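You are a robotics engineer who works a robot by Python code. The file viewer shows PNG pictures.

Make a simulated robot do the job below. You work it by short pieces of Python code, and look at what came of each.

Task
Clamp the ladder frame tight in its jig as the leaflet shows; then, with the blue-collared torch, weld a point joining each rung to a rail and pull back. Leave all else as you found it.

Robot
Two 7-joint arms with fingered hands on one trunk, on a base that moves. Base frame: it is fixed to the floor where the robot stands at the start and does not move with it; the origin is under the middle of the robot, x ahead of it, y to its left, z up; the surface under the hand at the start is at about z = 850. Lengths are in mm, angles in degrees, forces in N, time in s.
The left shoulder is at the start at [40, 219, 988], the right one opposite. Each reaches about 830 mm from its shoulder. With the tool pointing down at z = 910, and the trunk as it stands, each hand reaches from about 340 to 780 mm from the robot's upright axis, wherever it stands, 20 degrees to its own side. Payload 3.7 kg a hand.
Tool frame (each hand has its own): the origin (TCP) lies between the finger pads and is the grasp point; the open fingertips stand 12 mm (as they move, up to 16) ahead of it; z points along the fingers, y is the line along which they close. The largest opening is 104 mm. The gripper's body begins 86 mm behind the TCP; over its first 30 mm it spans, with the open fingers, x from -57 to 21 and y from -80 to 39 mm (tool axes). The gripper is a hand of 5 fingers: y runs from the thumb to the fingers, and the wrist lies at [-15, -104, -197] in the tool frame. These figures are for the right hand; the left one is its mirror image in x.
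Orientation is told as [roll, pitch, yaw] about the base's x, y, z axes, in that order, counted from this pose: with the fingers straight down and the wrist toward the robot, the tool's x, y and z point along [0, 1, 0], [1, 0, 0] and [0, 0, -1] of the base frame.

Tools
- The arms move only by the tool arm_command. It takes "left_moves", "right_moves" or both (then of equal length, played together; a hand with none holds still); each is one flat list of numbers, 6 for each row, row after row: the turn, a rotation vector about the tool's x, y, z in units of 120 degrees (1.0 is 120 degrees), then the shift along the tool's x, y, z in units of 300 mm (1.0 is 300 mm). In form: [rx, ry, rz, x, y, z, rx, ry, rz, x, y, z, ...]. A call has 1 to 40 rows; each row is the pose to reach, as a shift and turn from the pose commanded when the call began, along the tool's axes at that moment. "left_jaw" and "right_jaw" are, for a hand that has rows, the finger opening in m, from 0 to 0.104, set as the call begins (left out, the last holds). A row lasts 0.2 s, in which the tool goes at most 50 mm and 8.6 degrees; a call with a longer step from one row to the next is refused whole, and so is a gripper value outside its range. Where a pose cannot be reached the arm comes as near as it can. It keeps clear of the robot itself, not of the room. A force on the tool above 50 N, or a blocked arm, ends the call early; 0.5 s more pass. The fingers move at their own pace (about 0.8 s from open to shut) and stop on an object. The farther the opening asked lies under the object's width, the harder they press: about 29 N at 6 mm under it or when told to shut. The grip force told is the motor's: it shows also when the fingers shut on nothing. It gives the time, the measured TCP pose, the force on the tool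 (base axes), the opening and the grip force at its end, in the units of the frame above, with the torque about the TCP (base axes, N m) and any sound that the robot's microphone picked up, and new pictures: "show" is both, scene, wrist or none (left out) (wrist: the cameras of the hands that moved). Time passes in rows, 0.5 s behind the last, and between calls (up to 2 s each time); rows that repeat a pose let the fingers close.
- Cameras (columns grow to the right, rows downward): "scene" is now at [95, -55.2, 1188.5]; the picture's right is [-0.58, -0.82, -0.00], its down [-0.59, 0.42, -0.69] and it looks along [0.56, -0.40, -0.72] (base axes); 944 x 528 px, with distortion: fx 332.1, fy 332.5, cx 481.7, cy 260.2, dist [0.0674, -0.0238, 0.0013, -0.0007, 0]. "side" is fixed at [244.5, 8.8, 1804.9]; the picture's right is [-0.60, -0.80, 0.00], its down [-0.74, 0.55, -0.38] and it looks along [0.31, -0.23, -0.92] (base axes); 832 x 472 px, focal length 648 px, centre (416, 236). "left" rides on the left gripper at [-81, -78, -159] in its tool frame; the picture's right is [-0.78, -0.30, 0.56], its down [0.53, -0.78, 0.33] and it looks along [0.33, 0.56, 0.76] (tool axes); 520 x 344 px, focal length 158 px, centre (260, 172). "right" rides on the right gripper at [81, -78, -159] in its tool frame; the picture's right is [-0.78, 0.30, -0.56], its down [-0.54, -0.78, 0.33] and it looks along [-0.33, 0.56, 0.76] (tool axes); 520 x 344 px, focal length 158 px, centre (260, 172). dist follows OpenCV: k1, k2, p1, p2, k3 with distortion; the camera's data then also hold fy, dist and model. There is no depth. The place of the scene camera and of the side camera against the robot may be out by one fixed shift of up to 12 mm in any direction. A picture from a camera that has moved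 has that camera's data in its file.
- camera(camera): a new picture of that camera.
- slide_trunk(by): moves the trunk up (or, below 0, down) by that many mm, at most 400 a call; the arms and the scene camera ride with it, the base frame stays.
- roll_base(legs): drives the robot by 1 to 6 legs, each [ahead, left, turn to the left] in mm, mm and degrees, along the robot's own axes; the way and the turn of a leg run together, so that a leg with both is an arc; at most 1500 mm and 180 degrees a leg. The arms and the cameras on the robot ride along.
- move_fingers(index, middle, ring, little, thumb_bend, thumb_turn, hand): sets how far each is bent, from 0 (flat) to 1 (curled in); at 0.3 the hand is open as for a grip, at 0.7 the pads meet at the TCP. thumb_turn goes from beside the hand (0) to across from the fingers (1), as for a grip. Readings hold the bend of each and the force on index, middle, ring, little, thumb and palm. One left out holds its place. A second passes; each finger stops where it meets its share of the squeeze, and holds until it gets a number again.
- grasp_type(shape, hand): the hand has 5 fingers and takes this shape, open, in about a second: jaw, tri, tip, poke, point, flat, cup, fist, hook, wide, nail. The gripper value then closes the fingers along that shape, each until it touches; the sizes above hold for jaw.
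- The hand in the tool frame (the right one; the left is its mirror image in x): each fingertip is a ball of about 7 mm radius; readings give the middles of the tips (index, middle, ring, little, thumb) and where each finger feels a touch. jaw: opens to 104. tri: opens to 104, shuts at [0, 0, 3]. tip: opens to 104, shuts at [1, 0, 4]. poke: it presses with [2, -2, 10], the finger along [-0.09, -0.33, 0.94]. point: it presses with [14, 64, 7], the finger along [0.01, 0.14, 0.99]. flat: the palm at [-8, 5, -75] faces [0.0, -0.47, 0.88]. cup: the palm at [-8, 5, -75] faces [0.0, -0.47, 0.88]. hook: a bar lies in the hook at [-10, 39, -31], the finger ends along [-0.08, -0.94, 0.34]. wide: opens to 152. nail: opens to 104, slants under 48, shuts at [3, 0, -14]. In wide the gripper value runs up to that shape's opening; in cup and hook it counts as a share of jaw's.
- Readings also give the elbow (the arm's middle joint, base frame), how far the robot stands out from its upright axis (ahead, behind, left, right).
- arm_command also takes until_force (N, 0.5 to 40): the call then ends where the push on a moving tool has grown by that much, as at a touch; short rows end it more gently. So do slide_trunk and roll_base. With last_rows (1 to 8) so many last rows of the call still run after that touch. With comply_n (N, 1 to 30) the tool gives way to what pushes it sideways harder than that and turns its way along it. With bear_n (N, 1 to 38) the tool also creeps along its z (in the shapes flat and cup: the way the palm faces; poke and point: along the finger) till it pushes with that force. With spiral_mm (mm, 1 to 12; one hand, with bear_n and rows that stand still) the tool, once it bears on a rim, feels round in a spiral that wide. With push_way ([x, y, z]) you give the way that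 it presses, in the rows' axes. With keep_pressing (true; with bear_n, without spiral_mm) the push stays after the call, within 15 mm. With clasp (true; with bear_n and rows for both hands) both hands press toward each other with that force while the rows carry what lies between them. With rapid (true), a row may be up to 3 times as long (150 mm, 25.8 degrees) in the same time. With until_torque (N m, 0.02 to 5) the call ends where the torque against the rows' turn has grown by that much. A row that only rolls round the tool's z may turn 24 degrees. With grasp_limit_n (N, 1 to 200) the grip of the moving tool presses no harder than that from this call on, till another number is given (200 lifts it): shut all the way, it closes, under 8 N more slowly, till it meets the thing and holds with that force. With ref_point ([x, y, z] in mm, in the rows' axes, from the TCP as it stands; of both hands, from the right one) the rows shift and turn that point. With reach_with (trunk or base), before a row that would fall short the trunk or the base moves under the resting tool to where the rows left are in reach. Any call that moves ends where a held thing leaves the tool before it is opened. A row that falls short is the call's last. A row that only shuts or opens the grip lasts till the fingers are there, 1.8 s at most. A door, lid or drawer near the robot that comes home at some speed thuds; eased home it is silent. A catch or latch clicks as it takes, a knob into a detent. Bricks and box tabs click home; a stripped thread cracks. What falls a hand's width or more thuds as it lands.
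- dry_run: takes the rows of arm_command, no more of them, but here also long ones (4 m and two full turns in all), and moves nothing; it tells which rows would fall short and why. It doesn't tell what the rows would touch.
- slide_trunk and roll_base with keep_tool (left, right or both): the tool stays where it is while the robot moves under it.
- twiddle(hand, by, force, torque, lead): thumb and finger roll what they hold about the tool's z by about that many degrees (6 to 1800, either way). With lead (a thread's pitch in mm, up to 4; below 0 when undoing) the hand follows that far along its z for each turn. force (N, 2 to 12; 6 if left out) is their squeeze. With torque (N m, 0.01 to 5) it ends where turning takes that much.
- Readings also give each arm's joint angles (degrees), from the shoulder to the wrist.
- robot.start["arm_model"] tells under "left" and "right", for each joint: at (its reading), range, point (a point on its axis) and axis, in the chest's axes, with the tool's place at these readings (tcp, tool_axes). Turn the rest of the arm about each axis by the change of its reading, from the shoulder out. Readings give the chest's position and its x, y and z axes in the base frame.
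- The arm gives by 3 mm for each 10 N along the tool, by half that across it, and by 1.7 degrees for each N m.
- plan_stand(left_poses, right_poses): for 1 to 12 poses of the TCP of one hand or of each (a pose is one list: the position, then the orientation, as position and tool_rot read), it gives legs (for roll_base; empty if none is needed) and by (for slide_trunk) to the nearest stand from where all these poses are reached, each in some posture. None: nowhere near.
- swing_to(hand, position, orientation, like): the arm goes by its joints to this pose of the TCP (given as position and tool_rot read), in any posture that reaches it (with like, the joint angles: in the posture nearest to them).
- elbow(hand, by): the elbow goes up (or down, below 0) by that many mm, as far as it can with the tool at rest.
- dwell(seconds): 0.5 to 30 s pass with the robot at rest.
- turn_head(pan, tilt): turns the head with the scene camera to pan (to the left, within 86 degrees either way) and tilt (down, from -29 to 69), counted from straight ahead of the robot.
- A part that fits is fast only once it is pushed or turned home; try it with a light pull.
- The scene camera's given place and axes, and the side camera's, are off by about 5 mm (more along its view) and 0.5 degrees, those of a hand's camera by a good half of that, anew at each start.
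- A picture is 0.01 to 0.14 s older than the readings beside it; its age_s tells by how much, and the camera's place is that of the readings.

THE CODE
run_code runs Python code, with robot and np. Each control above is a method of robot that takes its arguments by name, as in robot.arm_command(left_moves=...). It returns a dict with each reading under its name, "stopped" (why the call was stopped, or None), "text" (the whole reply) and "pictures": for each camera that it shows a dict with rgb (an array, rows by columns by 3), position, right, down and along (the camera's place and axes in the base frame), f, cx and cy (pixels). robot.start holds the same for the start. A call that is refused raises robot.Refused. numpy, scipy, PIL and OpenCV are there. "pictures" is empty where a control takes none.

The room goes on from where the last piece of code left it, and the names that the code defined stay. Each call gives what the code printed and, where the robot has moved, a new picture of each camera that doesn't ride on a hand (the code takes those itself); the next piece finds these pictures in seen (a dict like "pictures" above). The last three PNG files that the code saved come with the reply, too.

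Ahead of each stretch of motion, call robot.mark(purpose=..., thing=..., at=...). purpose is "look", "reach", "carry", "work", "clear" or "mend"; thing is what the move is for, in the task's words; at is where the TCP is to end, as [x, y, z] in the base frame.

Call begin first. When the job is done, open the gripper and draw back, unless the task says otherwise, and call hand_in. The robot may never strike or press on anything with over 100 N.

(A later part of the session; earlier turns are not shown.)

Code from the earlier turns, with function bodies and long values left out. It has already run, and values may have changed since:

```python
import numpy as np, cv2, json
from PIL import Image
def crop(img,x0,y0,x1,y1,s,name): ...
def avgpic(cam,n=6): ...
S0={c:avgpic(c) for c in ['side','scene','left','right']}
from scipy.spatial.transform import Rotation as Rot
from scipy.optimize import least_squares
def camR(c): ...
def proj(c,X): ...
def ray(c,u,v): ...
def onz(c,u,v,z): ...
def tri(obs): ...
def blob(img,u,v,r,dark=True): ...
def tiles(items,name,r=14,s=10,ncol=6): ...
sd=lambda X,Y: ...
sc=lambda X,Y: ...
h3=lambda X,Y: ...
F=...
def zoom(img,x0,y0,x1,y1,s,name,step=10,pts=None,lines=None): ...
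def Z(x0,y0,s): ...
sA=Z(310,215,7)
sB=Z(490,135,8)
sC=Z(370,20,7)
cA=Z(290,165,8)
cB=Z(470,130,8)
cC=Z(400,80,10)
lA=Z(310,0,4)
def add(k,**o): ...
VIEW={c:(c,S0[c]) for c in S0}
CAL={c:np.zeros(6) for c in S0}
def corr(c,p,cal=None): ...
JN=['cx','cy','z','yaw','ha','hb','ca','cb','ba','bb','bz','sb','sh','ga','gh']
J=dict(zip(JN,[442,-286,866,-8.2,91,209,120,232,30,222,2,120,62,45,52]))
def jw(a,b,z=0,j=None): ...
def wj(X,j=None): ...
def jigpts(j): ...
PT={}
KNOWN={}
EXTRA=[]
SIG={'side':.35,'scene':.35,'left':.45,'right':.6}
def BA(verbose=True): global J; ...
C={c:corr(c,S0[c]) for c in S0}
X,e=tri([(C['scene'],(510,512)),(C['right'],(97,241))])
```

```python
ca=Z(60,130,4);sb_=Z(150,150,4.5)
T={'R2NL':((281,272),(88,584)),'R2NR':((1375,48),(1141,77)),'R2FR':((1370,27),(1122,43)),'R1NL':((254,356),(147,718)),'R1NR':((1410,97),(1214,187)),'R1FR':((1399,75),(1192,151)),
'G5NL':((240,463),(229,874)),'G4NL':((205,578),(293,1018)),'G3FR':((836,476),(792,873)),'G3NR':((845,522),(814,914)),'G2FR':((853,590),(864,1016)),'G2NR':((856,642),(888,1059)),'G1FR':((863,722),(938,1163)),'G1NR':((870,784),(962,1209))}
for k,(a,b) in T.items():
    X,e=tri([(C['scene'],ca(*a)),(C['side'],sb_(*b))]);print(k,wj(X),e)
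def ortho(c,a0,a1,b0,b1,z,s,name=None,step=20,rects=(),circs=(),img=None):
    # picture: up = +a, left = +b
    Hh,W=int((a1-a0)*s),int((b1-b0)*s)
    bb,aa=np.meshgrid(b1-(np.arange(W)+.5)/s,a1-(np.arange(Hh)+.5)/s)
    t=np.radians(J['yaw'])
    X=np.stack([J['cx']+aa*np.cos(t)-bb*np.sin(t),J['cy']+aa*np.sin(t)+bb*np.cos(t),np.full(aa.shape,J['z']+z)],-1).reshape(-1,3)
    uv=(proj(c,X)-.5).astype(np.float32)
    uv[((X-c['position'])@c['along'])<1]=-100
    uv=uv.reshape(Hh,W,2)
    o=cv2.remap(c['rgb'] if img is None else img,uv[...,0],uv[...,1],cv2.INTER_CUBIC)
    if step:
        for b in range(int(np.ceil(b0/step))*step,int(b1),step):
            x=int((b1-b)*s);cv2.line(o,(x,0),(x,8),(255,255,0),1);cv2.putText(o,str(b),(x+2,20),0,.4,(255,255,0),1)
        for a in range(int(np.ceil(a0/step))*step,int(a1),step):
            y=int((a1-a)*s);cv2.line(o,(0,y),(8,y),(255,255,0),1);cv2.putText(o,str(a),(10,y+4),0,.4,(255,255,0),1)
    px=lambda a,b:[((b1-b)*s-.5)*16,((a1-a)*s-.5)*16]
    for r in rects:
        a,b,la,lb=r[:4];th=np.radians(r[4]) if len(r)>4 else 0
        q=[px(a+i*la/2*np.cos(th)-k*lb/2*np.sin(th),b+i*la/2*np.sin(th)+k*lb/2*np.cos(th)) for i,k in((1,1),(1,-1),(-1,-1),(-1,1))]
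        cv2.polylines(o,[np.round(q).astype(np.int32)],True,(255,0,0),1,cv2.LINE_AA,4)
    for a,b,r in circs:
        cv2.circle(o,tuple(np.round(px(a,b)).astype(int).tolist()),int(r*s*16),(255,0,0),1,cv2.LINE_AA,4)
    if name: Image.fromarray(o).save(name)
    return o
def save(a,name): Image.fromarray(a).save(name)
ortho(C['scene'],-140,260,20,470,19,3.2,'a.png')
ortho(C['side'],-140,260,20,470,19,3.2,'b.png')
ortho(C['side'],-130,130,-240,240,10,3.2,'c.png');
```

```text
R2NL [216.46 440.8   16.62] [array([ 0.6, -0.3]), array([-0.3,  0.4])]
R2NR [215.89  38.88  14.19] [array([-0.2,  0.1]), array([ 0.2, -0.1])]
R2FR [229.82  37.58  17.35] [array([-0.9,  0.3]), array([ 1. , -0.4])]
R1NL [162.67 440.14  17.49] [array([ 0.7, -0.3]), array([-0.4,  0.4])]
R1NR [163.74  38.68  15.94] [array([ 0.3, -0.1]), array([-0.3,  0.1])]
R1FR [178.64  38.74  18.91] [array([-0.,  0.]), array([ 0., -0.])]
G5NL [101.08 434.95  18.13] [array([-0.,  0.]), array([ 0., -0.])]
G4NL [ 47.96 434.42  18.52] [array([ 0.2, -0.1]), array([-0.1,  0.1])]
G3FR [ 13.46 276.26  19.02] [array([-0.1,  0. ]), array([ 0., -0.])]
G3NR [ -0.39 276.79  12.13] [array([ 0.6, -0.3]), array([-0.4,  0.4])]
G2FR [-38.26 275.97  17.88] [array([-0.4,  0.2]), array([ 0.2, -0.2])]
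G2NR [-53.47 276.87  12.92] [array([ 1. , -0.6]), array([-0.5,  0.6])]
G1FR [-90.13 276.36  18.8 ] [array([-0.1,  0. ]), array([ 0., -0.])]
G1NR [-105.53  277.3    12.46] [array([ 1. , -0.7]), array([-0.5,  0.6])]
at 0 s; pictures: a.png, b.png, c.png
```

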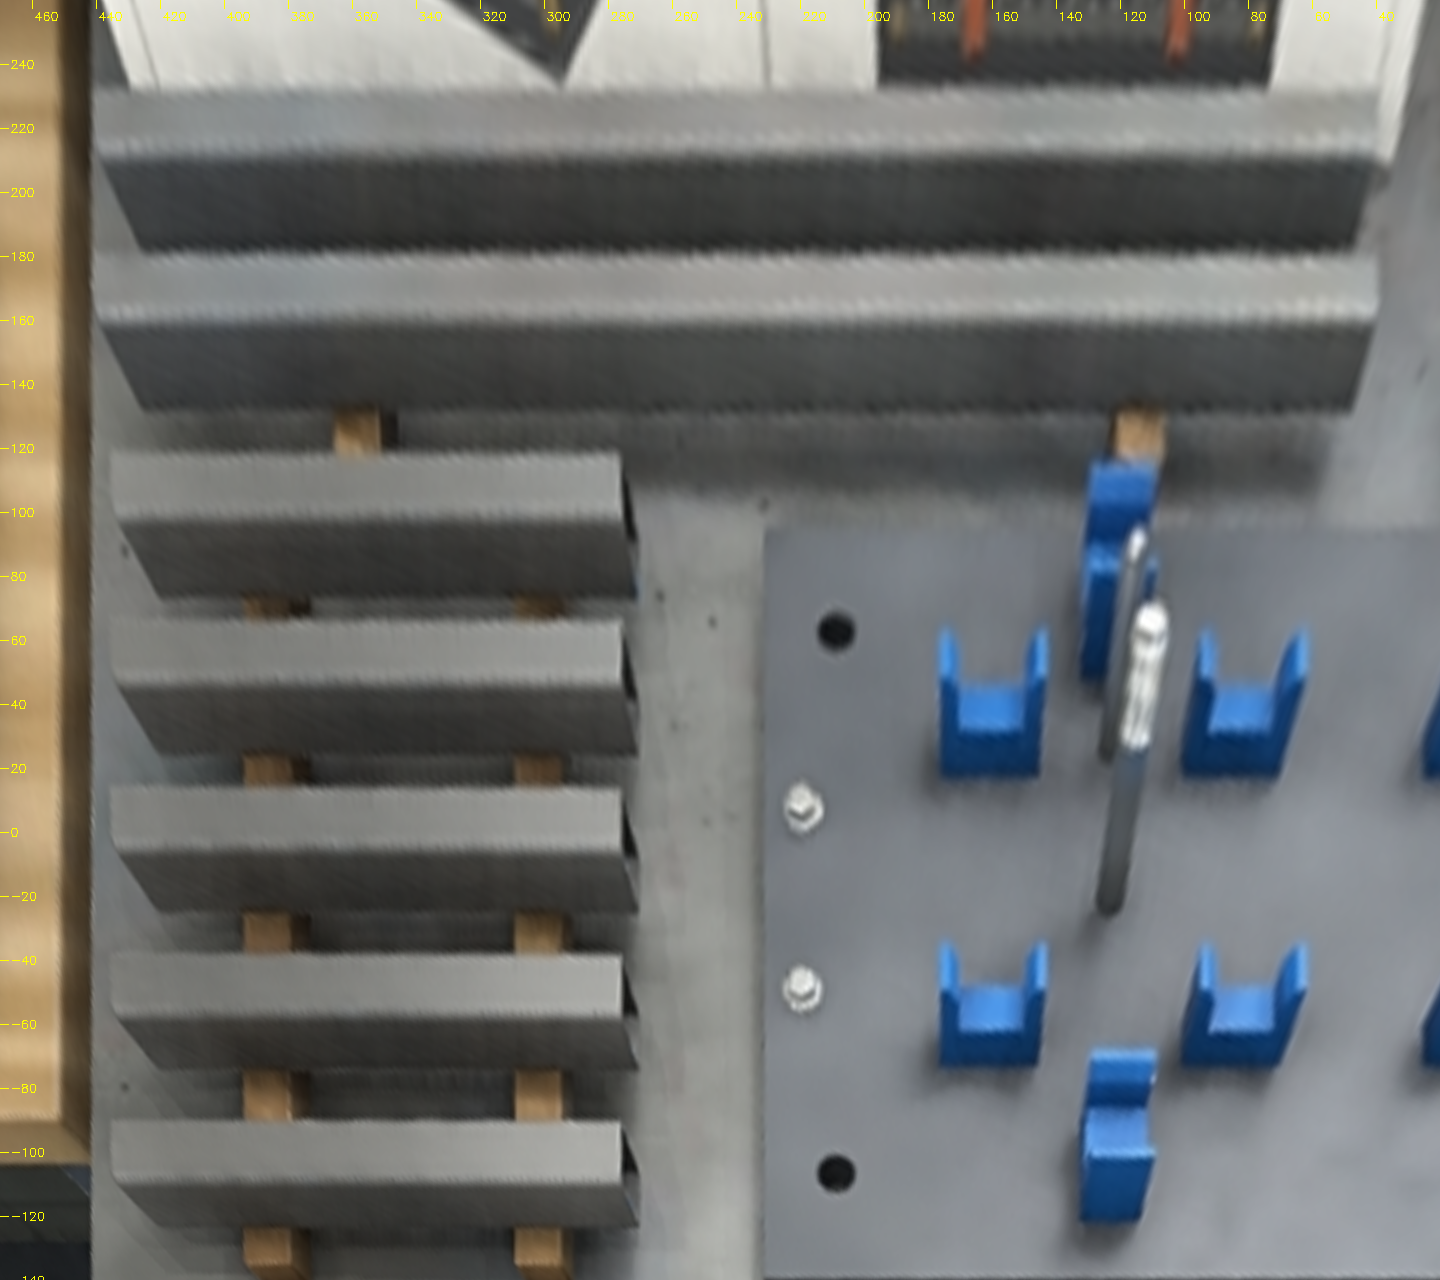

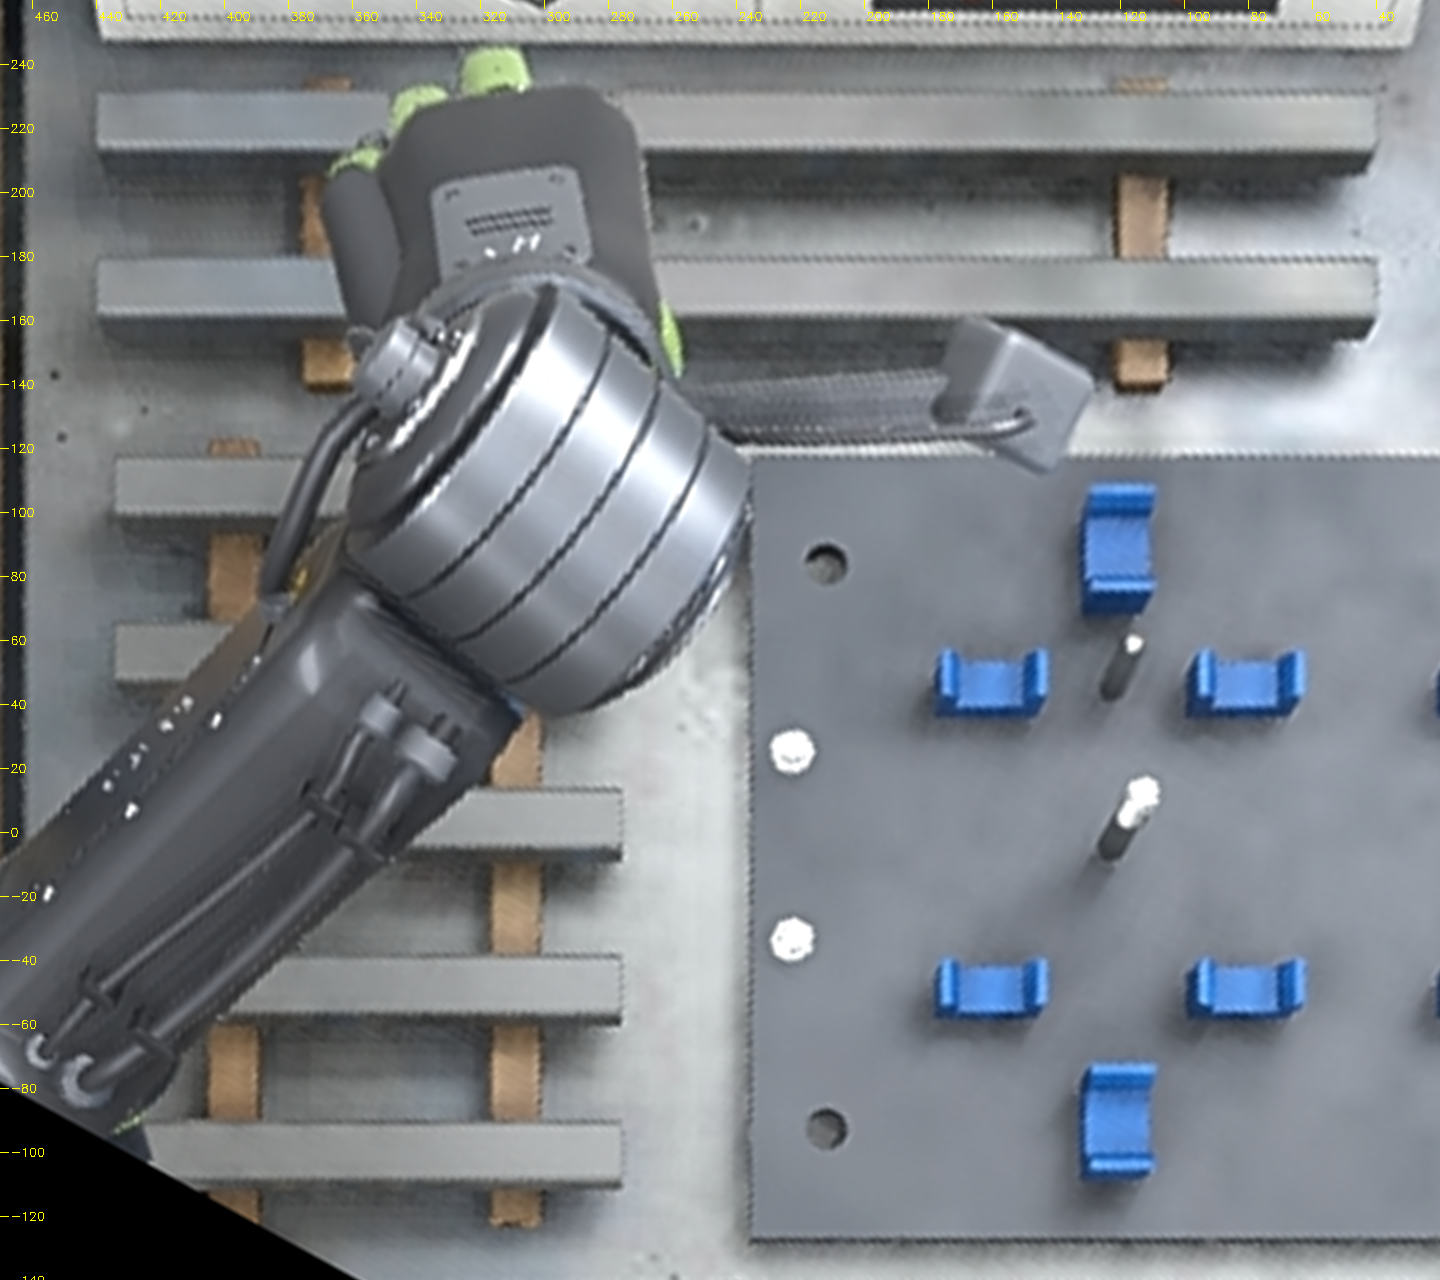

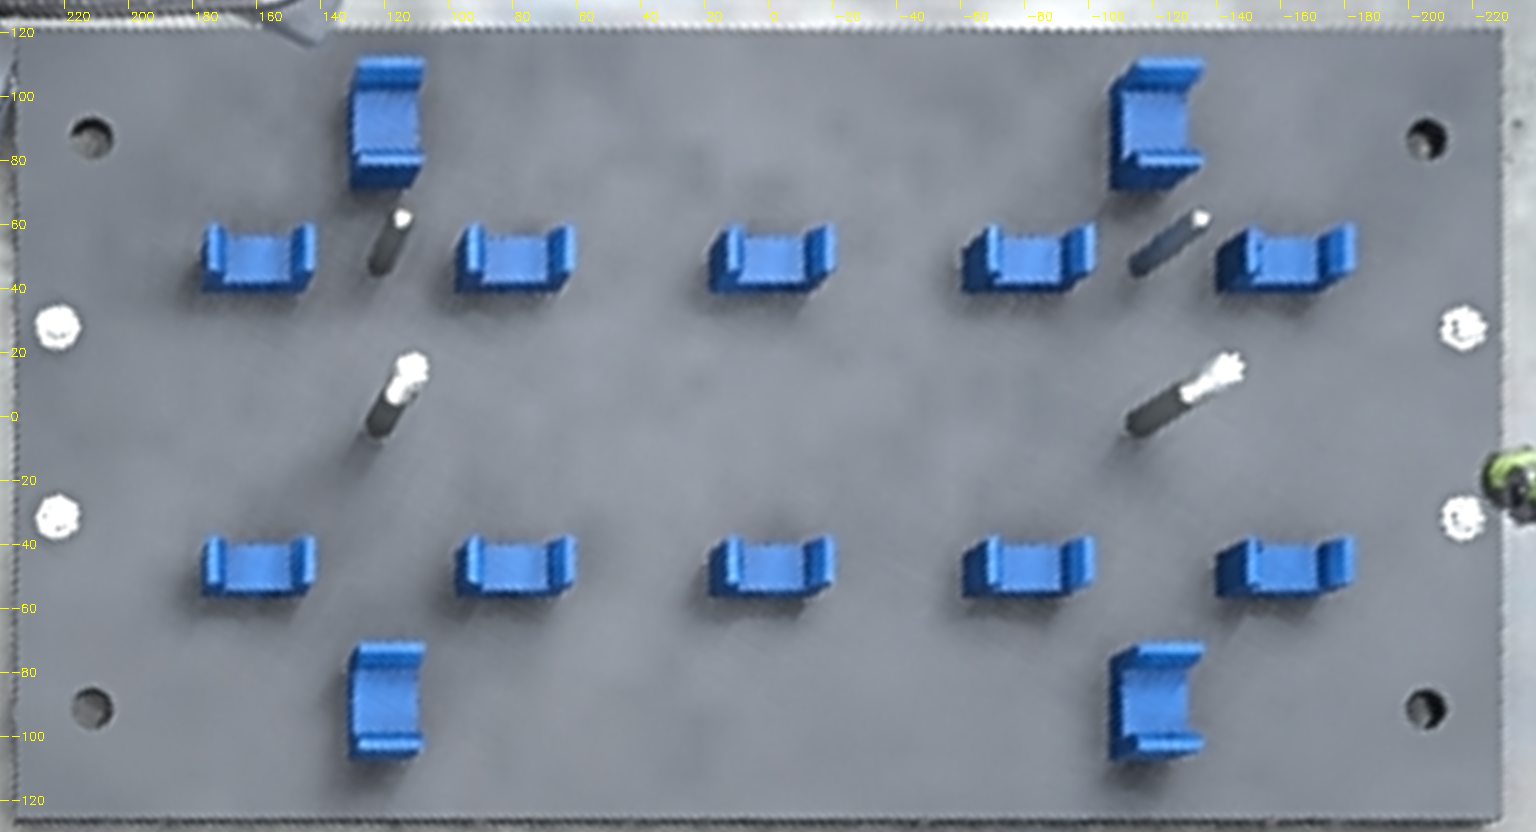

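```python
for n,a,b in [('leaf BR',(405.5,140.5),(40+1440/4,603/4)),('plan TR',(270+1002/10,80+210/10),(40+1292/4,482/4)),('plan TL',(270+256/10,80+333/10),(40+997/4,617/4))]:
    X,e=tri([(C['scene'],a),(C['side'],b)]);print(n,wj(X),e)
X,e=tri([(C['left'],(443/3,220/3)),(C['side'],(48,92.5))]);print('leaf TL',wj(X),e)
R0=np.array([[0,1,0],[1,0,0],[0,0,-1.]]).T
def Rm(rpy): return Rot.from_euler('xyz',rpy,degrees=True).as_matrix()@R0
def rpy(R): return Rot.from_matrix(R@R0.T).as_euler('xyz',degrees=True)
ST=dict(robot.start)
def upd(r):
    global LAST
    LAST=r
    for k,v in r.items():
        if k not in('pictures',): ST[k]=v
    return r
def pose(h='right'): return np.array(ST[h+'_position'],float),Rm(ST[h+'_tool_rot'])
def RJ(yaw=0,pitch=0,roll=0): return Rm([roll,pitch,J['yaw']+yaw])
def dense(wps,blend=40):
    # wps: [(p,R)], corners rounded
    Ps=[np.array(w[0],float) for w in wps];Rs=[Rot.from_matrix(w[1]) for w in wps];n=len(wps)
    L=[max(np.linalg.norm(Ps[i+1]-Ps[i]),np.degrees((Rs[i].inv()*Rs[i+1]).magnitude())*2,1e-6) for i in range(n-1)]
    def at(i,t): return Ps[i]+(Ps[i+1]-Ps[i])*t, Rs[i]*Rot.from_rotvec((Rs[i].inv()*Rs[i+1]).as_rotvec()*t)
    bl=[0]+[min((wps[i][2] if len(wps[i])>2 else blend),L[i-1]*.5,L[i]*.5) for i in range(1,n-1)]+[0]
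    out=[]
    for i in range(n-1):
        for t in np.linspace(bl[i]/L[i],1-bl[i+1]/L[i],25): out.append(at(i,t))
        if i<n-2 and bl[i+1]>0:
            a=at(i,1-bl[i+1]/L[i]);c=at(i+1,bl[i+1]/L[i+1]);b=(Ps[i+1],Rs[i+1])
            va=(b[1].inv()*a[1]).as_rotvec();vc=(b[1].inv()*c[1]).as_rotvec()
            for t in np.linspace(0,1,14)[1:-1]:
                out.append(((1-t)**2*a[0]+2*t*(1-t)*b[0]+t*t*c[0], b[1]*Rot.from_rotvec((1-t)**2*va+t*t*vc)))
    return out
def sample(wps,v=42,w=7.5,blend=40,n=None,ramp=2.0):
    D=dense(wps,blend)
    ds=[max(np.linalg.norm(D[i+1][0]-D[i][0])/v,np.degrees((D[i][1].inv()*D[i+1][1]).magnitude())/w)+1e-9 for i in range(len(D)-1)]
    s=np.r_[0,np.cumsum(ds)];Stot=s[-1]
    N=n or max(2,int(np.ceil(Stot+min(ramp,max(Stot,.5)))))
    ra=max(min(N-Stot,N/2),1e-3) if n is None else min(max(min(N-Stot,N/2),1e-3),N/3)
    tt=np.linspace(0,N,N*20+1);vel=np.minimum(1,np.minimum(tt,N-tt)/ra);pos=np.r_[0,np.cumsum((vel[1:]+vel[:-1])/2)];pos=pos/pos[-1]*Stot
    out=[]
    for k in range(1,N+1):
        x=pos[k*20];i=min(np.searchsorted(s,x,'right')-1,len(D)-2);t=(x-s[i])/(s[i+1]-s[i])
        out.append((D[i][0]+(D[i+1][0]-D[i][0])*t,(D[i][1]*Rot.from_rotvec((D[i][1].inv()*D[i+1][1]).as_rotvec()*t)).as_matrix()))
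    return out
def rows(seq,p0,Rr):
    o=[]
    for p,R in seq: o+=list(np.degrees(Rot.from_matrix(Rr.T@R).as_rotvec())/120)+list(Rr.T@(np.array(p)-p0)/300)
    return [float(x) for x in o]
def dry(wps,h='right'):
    p0,Rr=pose(h);r=robot.dry_run(**{h+'_moves':rows([w[:2] for w in wps],p0,Rr)});print(r['text']);return r
def rep(r=None,h='right'):
    r=r or LAST
    print('t',r.get('time'),'stop',r.get('stopped'),'| jig',wj(ST[h+'_position']),'rot',np.array(ST[h+'_tool_rot']),'F',ST[h+'_force'],'T',ST[h+'_ft_torque'],'gap',ST[h+'_finger_gap'],'grip',ST[h+'_grip_force'],'ff',ST[h+'_finger forces'])
    known=set(robot.start.keys())
    ex={k:v for k,v in r.items() if k not in known}
    if ex: print('   extra',ex)
def go(wps,h='right',jaw=None,v=42,w=7.5,blend=40,hold=0,**kw):
    p0,Rr=pose(h);seq=sample([(p0,Rr)]+list(wps),v,w,blend);seq+=[seq[-1]]*hold
    a={h+'_moves':rows(seq,p0,Rr)}
    if jaw is not None: a[h+'_jaw']=jaw/1000
    r=upd(robot.arm_command(**a,**kw));rep(r,h);return r
dry([(jw(171,-30,110),RJ()),(jw(171,-30,30),RJ()),(jw(171,-30,90),RJ()),(jw(90,211,90),RJ()),(jw(90,211,30),RJ()),(jw(171,-75,90),RJ()),(jw(-90,211,90),RJ()),(jw(-90,211,30),RJ()),(jw(171,-166,30),RJ()),(jw(-90,-211,30),RJ()),(jw(90,-211,30),RJ()),
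 (jw(170,240,10),RJ()),(jw(222,240,10),RJ()),(jw(222,240,90),RJ()),(jw(-90,0,20),RJ()),(jw(108,356,10),RJ()),(jw(-100,356,10),RJ()),(jw(-100,356,90),RJ()),(jw(0,160,90),RJ(90)),(jw(0,160,20),RJ(90)),(jw(0,-160,20),RJ(90))]);
```

```text
leaf BR [254.81  25.42  -3.6 ] [array([ 0., -0.]), array([-0.,  0.])]
plan TR [297.    67.44  62.89] [array([ 0.1, -0. ]), array([-0.1,  0. ])]
plan TL [298.23 195.75  62.52] [array([ 0.2, -0.1]), array([-0.2,  0.1])]
leaf TL [411.45 440.41 255.1 ] [array([-0. ,  0.2]), array([ 0.2, -0.3])]
Traceback (most recent call last):
  File "code12", line 61, in <module>
    dry([(jw(171,-30,110),RJ()),(jw(171,-30,30),RJ()),(jw(171,-30,90),RJ()),(jw(90,211,90),RJ()),(jw(90,211,30),RJ()),(jw(171,-75,90),RJ()),(jw(-90,211,90),RJ()),(jw(-90,211,30),RJ()),(jw(171,-166,30),RJ()),(jw(-90,-211,30),RJ()),(jw(90,-211,30),RJ()),
    ~~~^^^^^^^^^^^^^^^^^^^^^^^^^^^^^^^^^^^^^^^^^^^^^^^^^^^^^^^^^^^^^^^^^^^^^^^^^^^^^^^^^^^^^^^^^^^^^^^^^^^^^^^^^^^^^^^^^^^^^^^^^^^^^^^^^^^^^^^^^^^^^^^^^^^^^^^^^^^^^^^^^^^^^^^^^^^^^^^^^^^^^^^^^^^^^^^^^^^^^^^^^^^^^^^^^^^^^^^^^^^^^^^^^^^^^^^^^^^^^^^^^^^^^
  File "code12", line 49, in dry
    p0,Rr=pose(h);r=robot.dry_run(**{h+'_moves':rows([w[:2] for w in wps],p0,Rr)});print(r['text']);return r
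                    ~~~~~~~~~~~~~^^^^^^^^^^^^^^^^^^^^^^^^^^^^^^^^^^^^^^^^^^^^^^^^^
Refused: row 17 goes too far
at 0 s; pictures: scene, side
```

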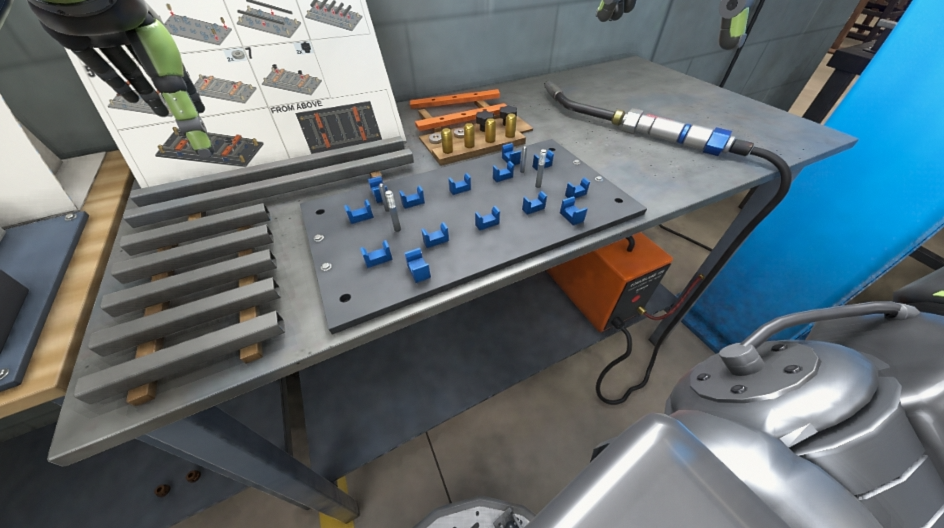

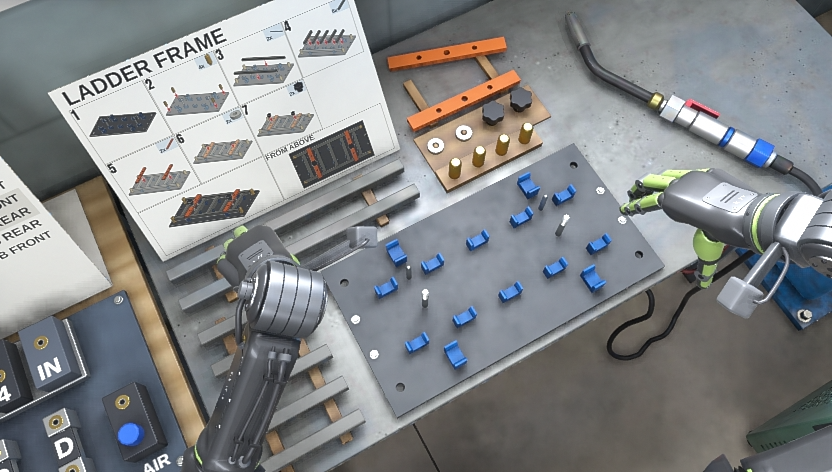

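```python
pR,RR=pose('right');pL,RL=pose('left')
wR=[(pR,RR),(jw(171,-27,85),RJ())]
wL=[(pL,RL),(np.array([450,220,1110.]),Rm([0,0,0])),(np.array([300,400,1110.]),Rm([0,0,0]))]
sL=sample(wL,blend=120);sR=sample(wR,n=len(sL));print(len(sL))
print(robot.dry_run(left_moves=rows(sL,pL,RL),right_moves=rows(sR,pR,RR))['text'])
```

```text
15
every row is in reach
left fingertips at the last pose, as now bent (base frame): [[358.0, 395.0, 1109.0], [359.0, 412.0, 1108.0], [360.0, 429.0, 1112.0], [357.0, 444.0, 1131.0], [241.0, 401.0, 1110.0]]
right fingertips at the last pose, as now bent (base frame): [[667.0, -341.0, 943.0], [666.0, -358.0, 942.0], [663.0, -374.0, 946.0], [659.0, -389.0, 965.0], [550.0, -329.0, 944.0]]
at 0 s; pictures: scene, side
```

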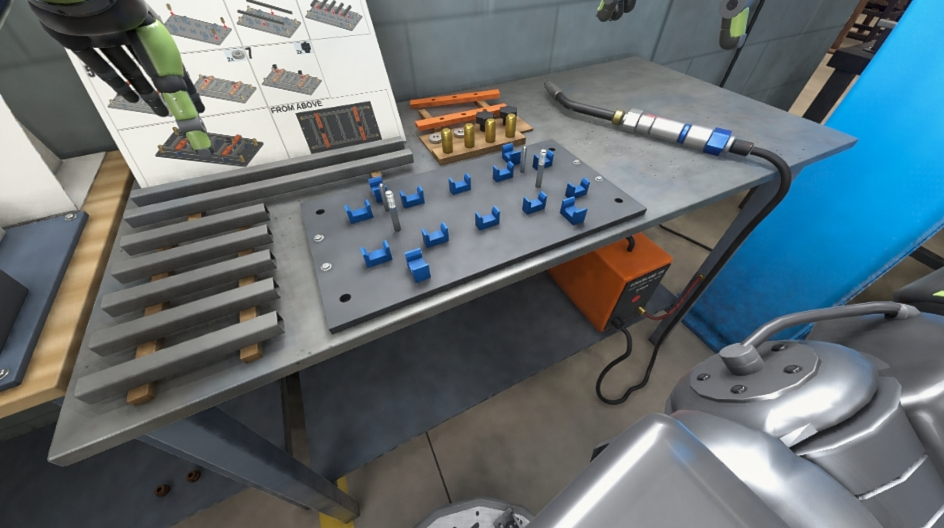

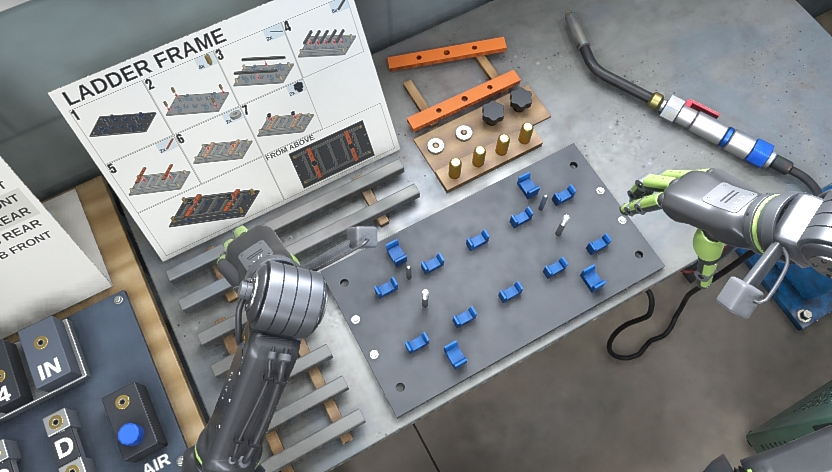

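```python
robot.mark(purpose='look',thing='free space beside the jig',at=ST['right_position'])
r=upd(robot.turn_head(pan=50,tilt=35));print(r['text'][-300:])
```

```text
ht_elbow: [-26.0, -494.4, 1130.9]
trunk travel left (down, up): [-225.0, 246.0]
robot x, y, heading: [-0.7, -0.8, -0.2]
stands out: [645.0, 428.0, 282.0, 573.0]
chest position: [0.8, -2.6, 987.1]
chest axes: [[1.0, 0.0, -0.0005], [0.0, 1.0, 0.002], [0.0005, -0.002, 1.0]]
head pan, tilt: [49.9, 34.9]
at 2 s; pictures: scene, side
```

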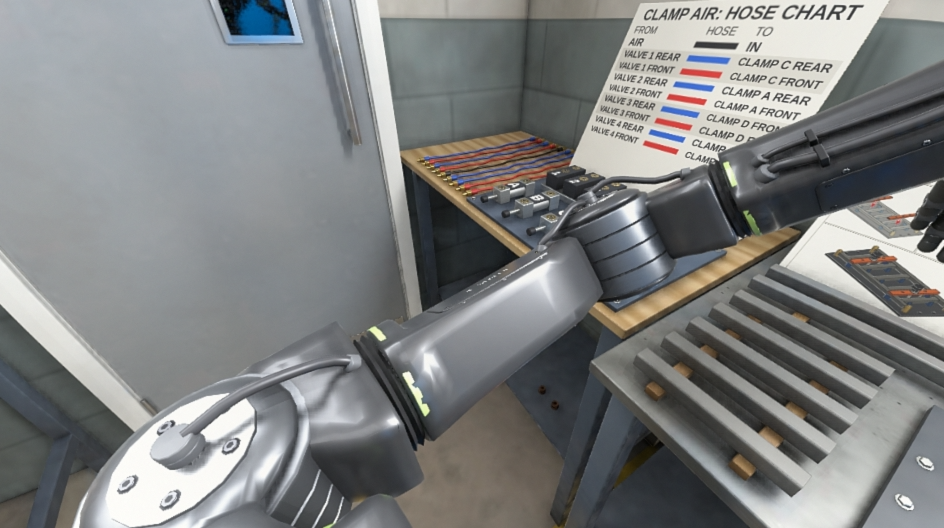

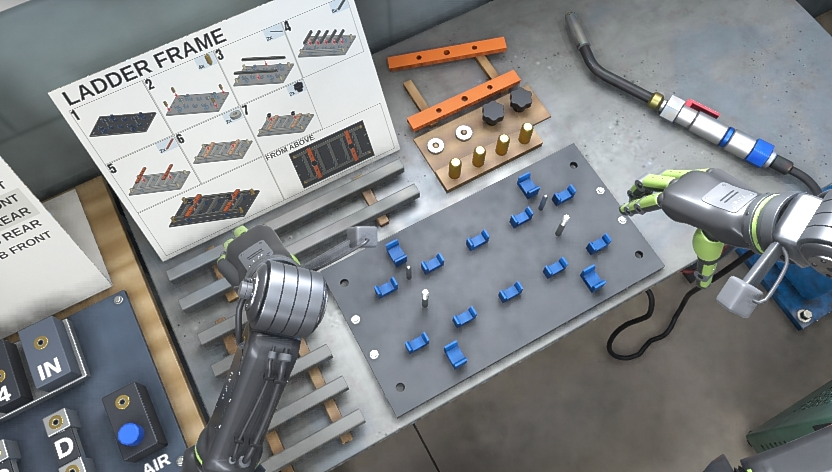

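```python
print('door foot',onz(seen['scene'],420,315,0),onz(seen['scene'],140,430,0))
robot.mark(purpose='reach',thing='first locating pin',at=list(jw(171,-27,85)))
upd(robot.turn_head(pan=-27,tilt=46))
r=upd(robot.grasp_type(shape='tri',hand='right'));print(r['right_fingertips'],r['right_bend'])
pR,RR=pose('right');pL,RL=pose('left')
sL=sample([(pL,RL)]+wL[1:],blend=120);sR=sample([(pR,RR),(jw(171,-27,85),RJ())],n=len(sL))
r=upd(robot.arm_command(left_moves=rows(sL,pL,RL),right_moves=rows(sR,pR,RR),right_jaw=.040));rep();print(r['right_fingertips'],r['right_bend'],r['right_joint angles'],r['right_elbow'],r['left_position'],r['stands out'],r['chest position'])
def snap(n,cams=('right',),k=3):
    for c in cams: VIEW[n+c]=(c,avgpic(c,k if c in('left','right') else 2))
def cam(v): return corr(*VIEW[v])
snap('p1',('right','scene','side'))
def show(v,name,s=3,box=None,keys=None,step=20,**kw):
    c=cam(v);Hh,W=c['rgb'].shape[:2];box=box or (0,0,W,Hh)
    ks=[k for k in (keys if keys is not None else PT) if (PT[k]-c['position'])@c['along']>10]
    return zoom(c['rgb'],*box,s,name,step,pts=proj(c,[PT[k] for k in ks]) if ks else None,**kw)
show('p1right','a.png');
```

```text
door foot [ 643.13 1231.28    0.  ] [-414.56 1381.85    0.  ]
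[[8.2, 57.6, 3.2], [-8.2, 58.7, 4.6], [-25.0, -6.6, -52.1], [-35.3, -10.0, -54.8], [0.0, -58.7, 2.8]] [0.31, 0.3, 0.93, 0.92, 0.3, 0.97]
t 8.9 stop None | jig [170.64 -25.63  84.28] rot [ 0.1  0.2 -8.1] F [-0.1, -0.6, -0.3] T [0.0, -0.01, 0.02] gap 37.7 grip 0.1 ff [0.1, 0.1, 0.0, 0.0, 0.0, 0.0]
   extra {"left joints allow a turn about the tool's z of": [80.0, -10.0], "right joints allow a turn about the tool's z of": [50.0, -70.0]}
[[9.1, 27.1, 3.4], [-9.1, 26.6, 4.1], [-25.2, -7.7, -55.1], [-36.1, -7.8, -61.5], [-0.6, -26.8, 3.2]] [0.54, 0.55, 0.95, 0.96, 0.56, 1.0] [-42.8, 139.8, 38.5, 76.4, 107.5, -52.2, 34.1] [218.2, -413.8, 1158.9] [300.1, 400.3, 1110.0] [672.0, 428.0, 590.0, 490.0] [0.4, 0.5, 987.2]
at 9 s; pictures: scene, side, a.png
```

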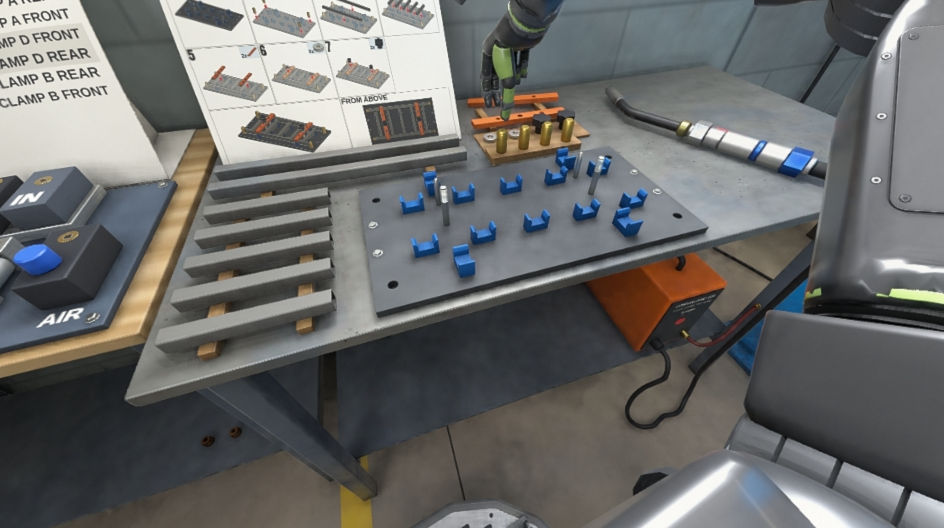

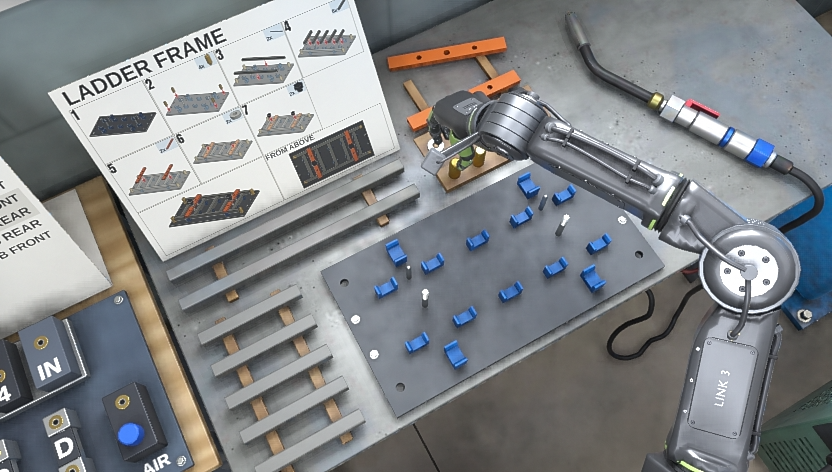

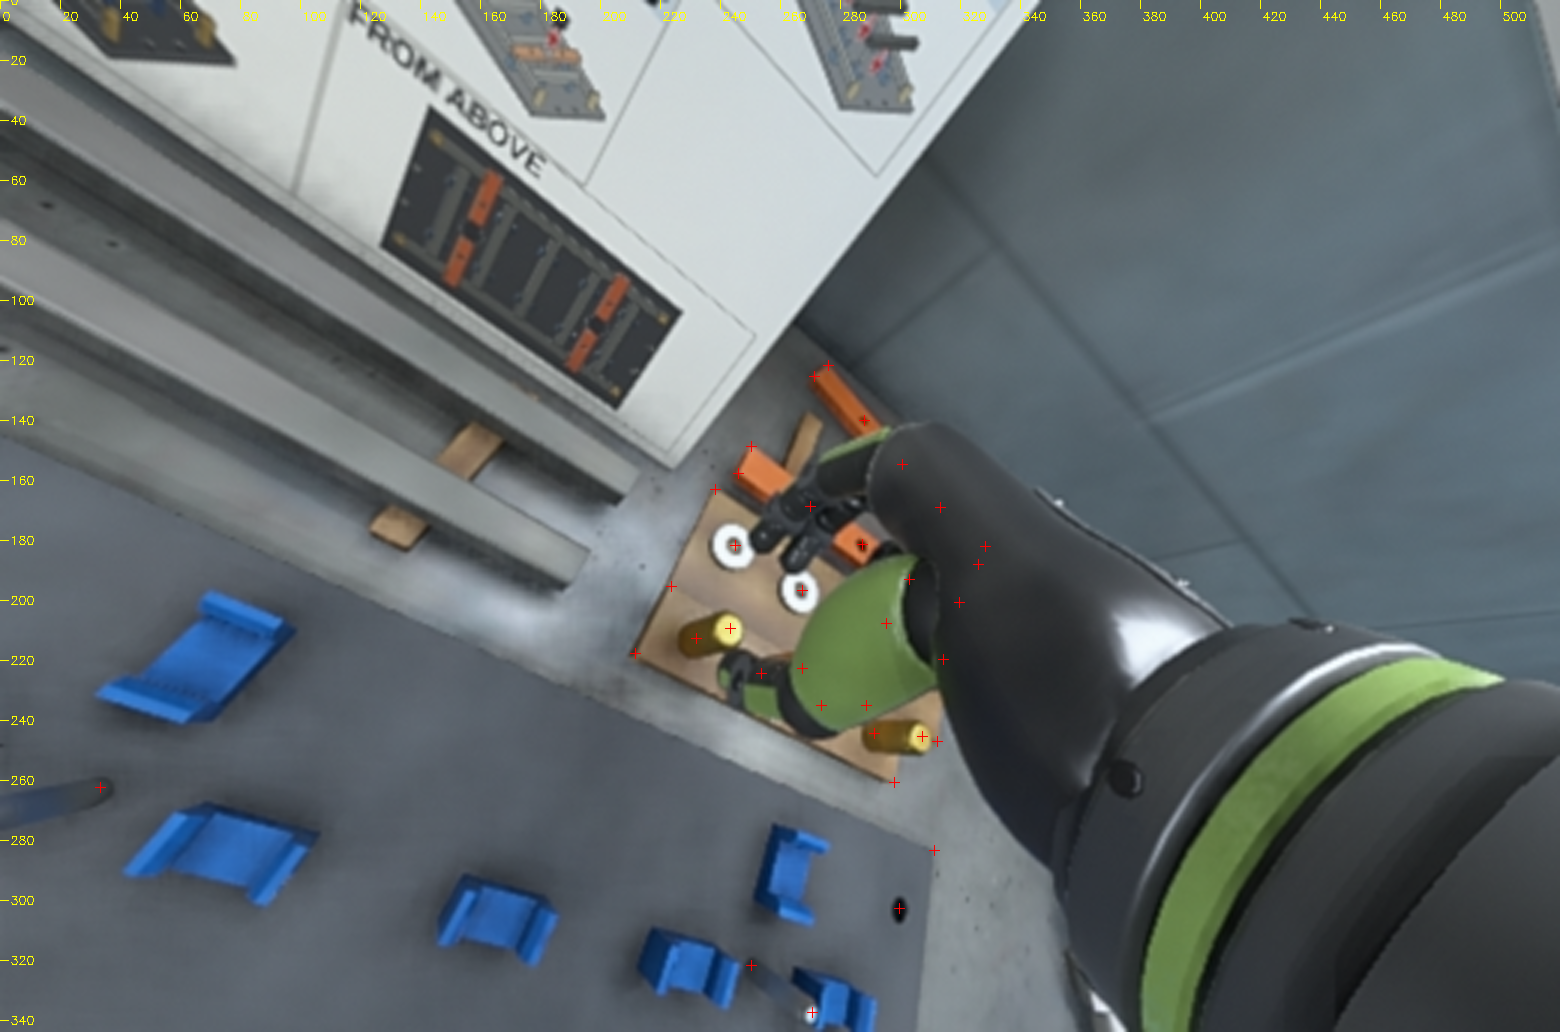

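```python
def tips(h='right'):
    p,R=pose(h);return np.array(ST[h+'_fingertips'])@R.T+p
def tl(v,keys,name,r=10,s=12,ncol=6,extra=()):
    c=cam(v);items=[(c['rgb'],proj(c,PT[k])[0]) for k in keys]+[(c['rgb'],proj(c,X)[0]) for X in extra]
    tiles(items,name,r,s,ncol);TL[v]=(list(keys),[i[1] for i in items],r,s,ncol)
TL={}
def pick(v,pts):
    keys,uv,r,s,ncol=TL[v]
    for i,(k,p) in enumerate(zip(keys,pts)):
        if p is None: continue
        cx,cy=(i%ncol)*2*r*s+r*s,(i//ncol)*2*r*s+r*s
        F.setdefault(k,{})[v]=uv[i]+(np.array(p,float)-[cx,cy])/s
tp=tips()
for n,i in(('i',0),('m',1),('t',4)): KNOWN['tip1'+n]=PT['tip1'+n]=tp[i]
tl('p1right',['W1','W2','P1t','P4t','hFR','cFR','gRt','B1b','B2a','B1FL','B1NL','tFL','kNL','kNR','B2FL','tip1i','tip1m','tip1t'],'a.png')
tl('p1scene',['hNL','hFL','hNR','bNL','bFL','bFR','bNR','cNL','cFL','cNR','cFR','sLt','sRt','gRt','B1a','kNL','tip1i','tip1t'],'b.png')
```

```text
at 9 s; pictures: a.png, b.png
```

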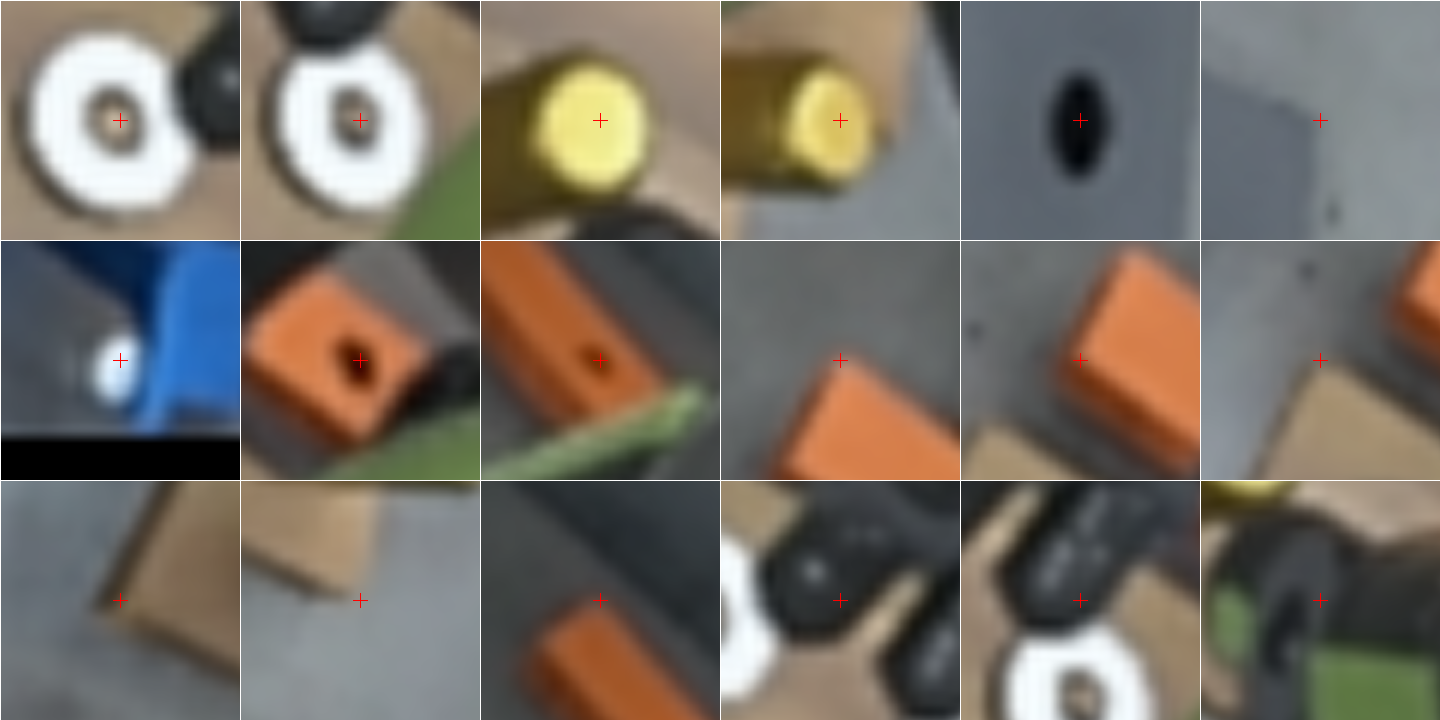

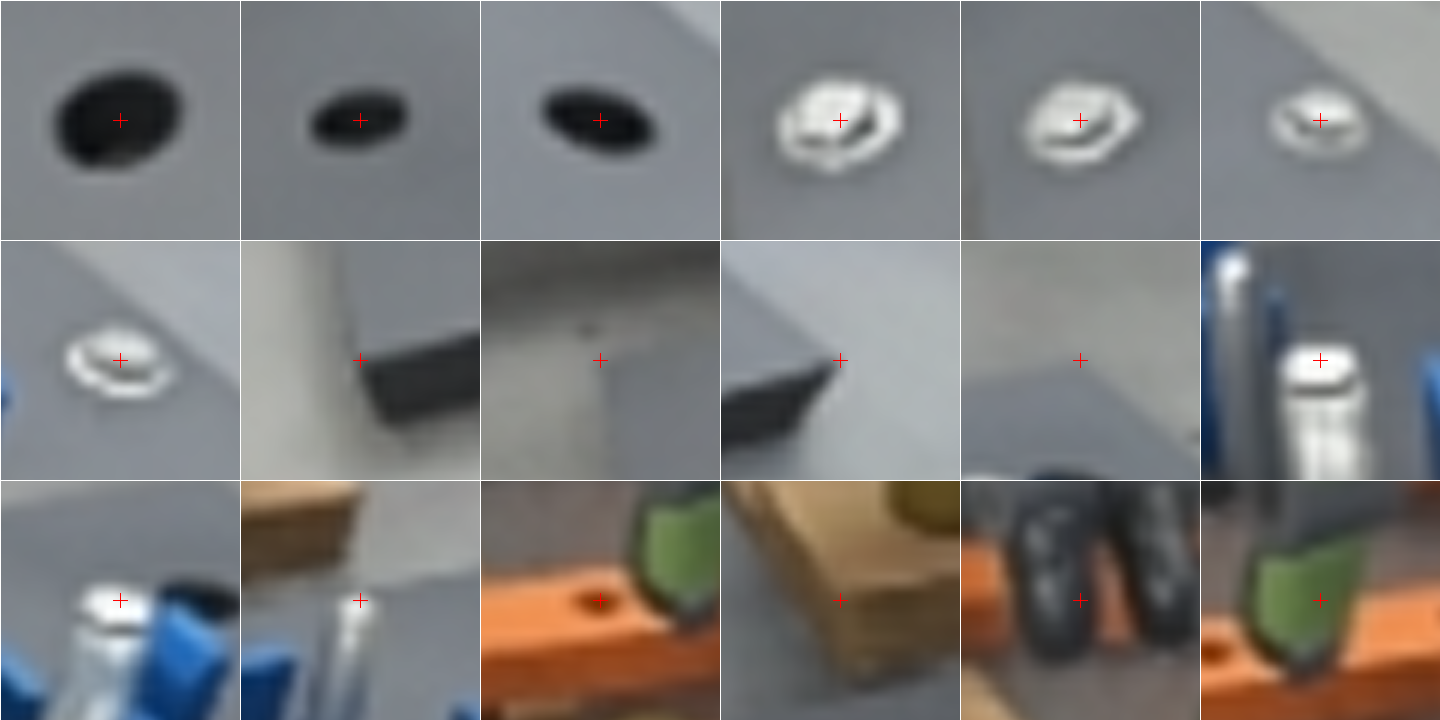

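```python
pick('p1right',[(114,123),(353,121),(595,126),(831,124),(1079,126),(1316,119),(117,370),(356,362),(598,361),(838,352),(1076,354),(1320,357),(115,604),(357,602),(596,597),(816,584),(1053,581),None])
pick('p1scene',[(118,121),(359,120),(598,122),(839,123),(1081,122),(1319,123),(119,363),(358,364),(601,360),(838,364),(1079,362),(1319,362),(117,603),(356,602),(596,601),(838,601),(1058,620),(1300,635)])
s0=robot.start
for h in('left','right'):
    p,R=np.array(s0[h+'_position']),Rm(s0[h+'_tool_rot']);t=np.array(s0[h+'_fingertips'])@R.T+p
    for n,i in zip('imrlt',range(5)): KNOWN['tip0'+h[0]+n]=PT['tip0'+h[0]+n]=t[i]
BA()
tl('scene',['tip0ri','tip0rm','tip0rt','tip0lm','tip0lr','tip0lt'],'a.png',r=15,s=8)
tl('side',['tip0ri','tip0rt'],'b.png',r=15,s=12,ncol=2)
tl('right',['tip0ri','tip0rm','tip0rt'],'c.png',r=15,s=12,ncol=3)
```

```text
side 50 rms 0.12 []
scene 50 rms 0.17 []
left 14 rms 0.26 []
right 10 rms 0.35 []
p1right 17 rms 0.24 []
p1scene 18 rms 0.19 []
{'side': [4.03, -0.78, -1.68, -0.03, -0.09, 0.5], 'scene': [4.08, 1.25, 5.55, -0.47, 0.03, -0.23], 'left': [-1.48, 1.29, -7.07, -0.26, 0.13, -0.12], 'right': [4.12, 1.3, -0.61, -0.25, 0.01, -0.03]}
{'cx': 440.95, 'cy': -288.84, 'z': 864.46, 'yaw': -8.37, 'ha': 89.94, 'hb': 210.63, 'ca': 124.5, 'cb': 234.27, 'ba': 30.01, 'bb': 221.46, 'bz': 1.66, 'sb': 119.93, 'sh': 64.32, 'ga': 50.0, 'gh': 46.38}
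sd jig [0.76 0.66 0.83 0.11 0.17 0.33]
at 9 s; pictures: a.png, b.png, c.png
```

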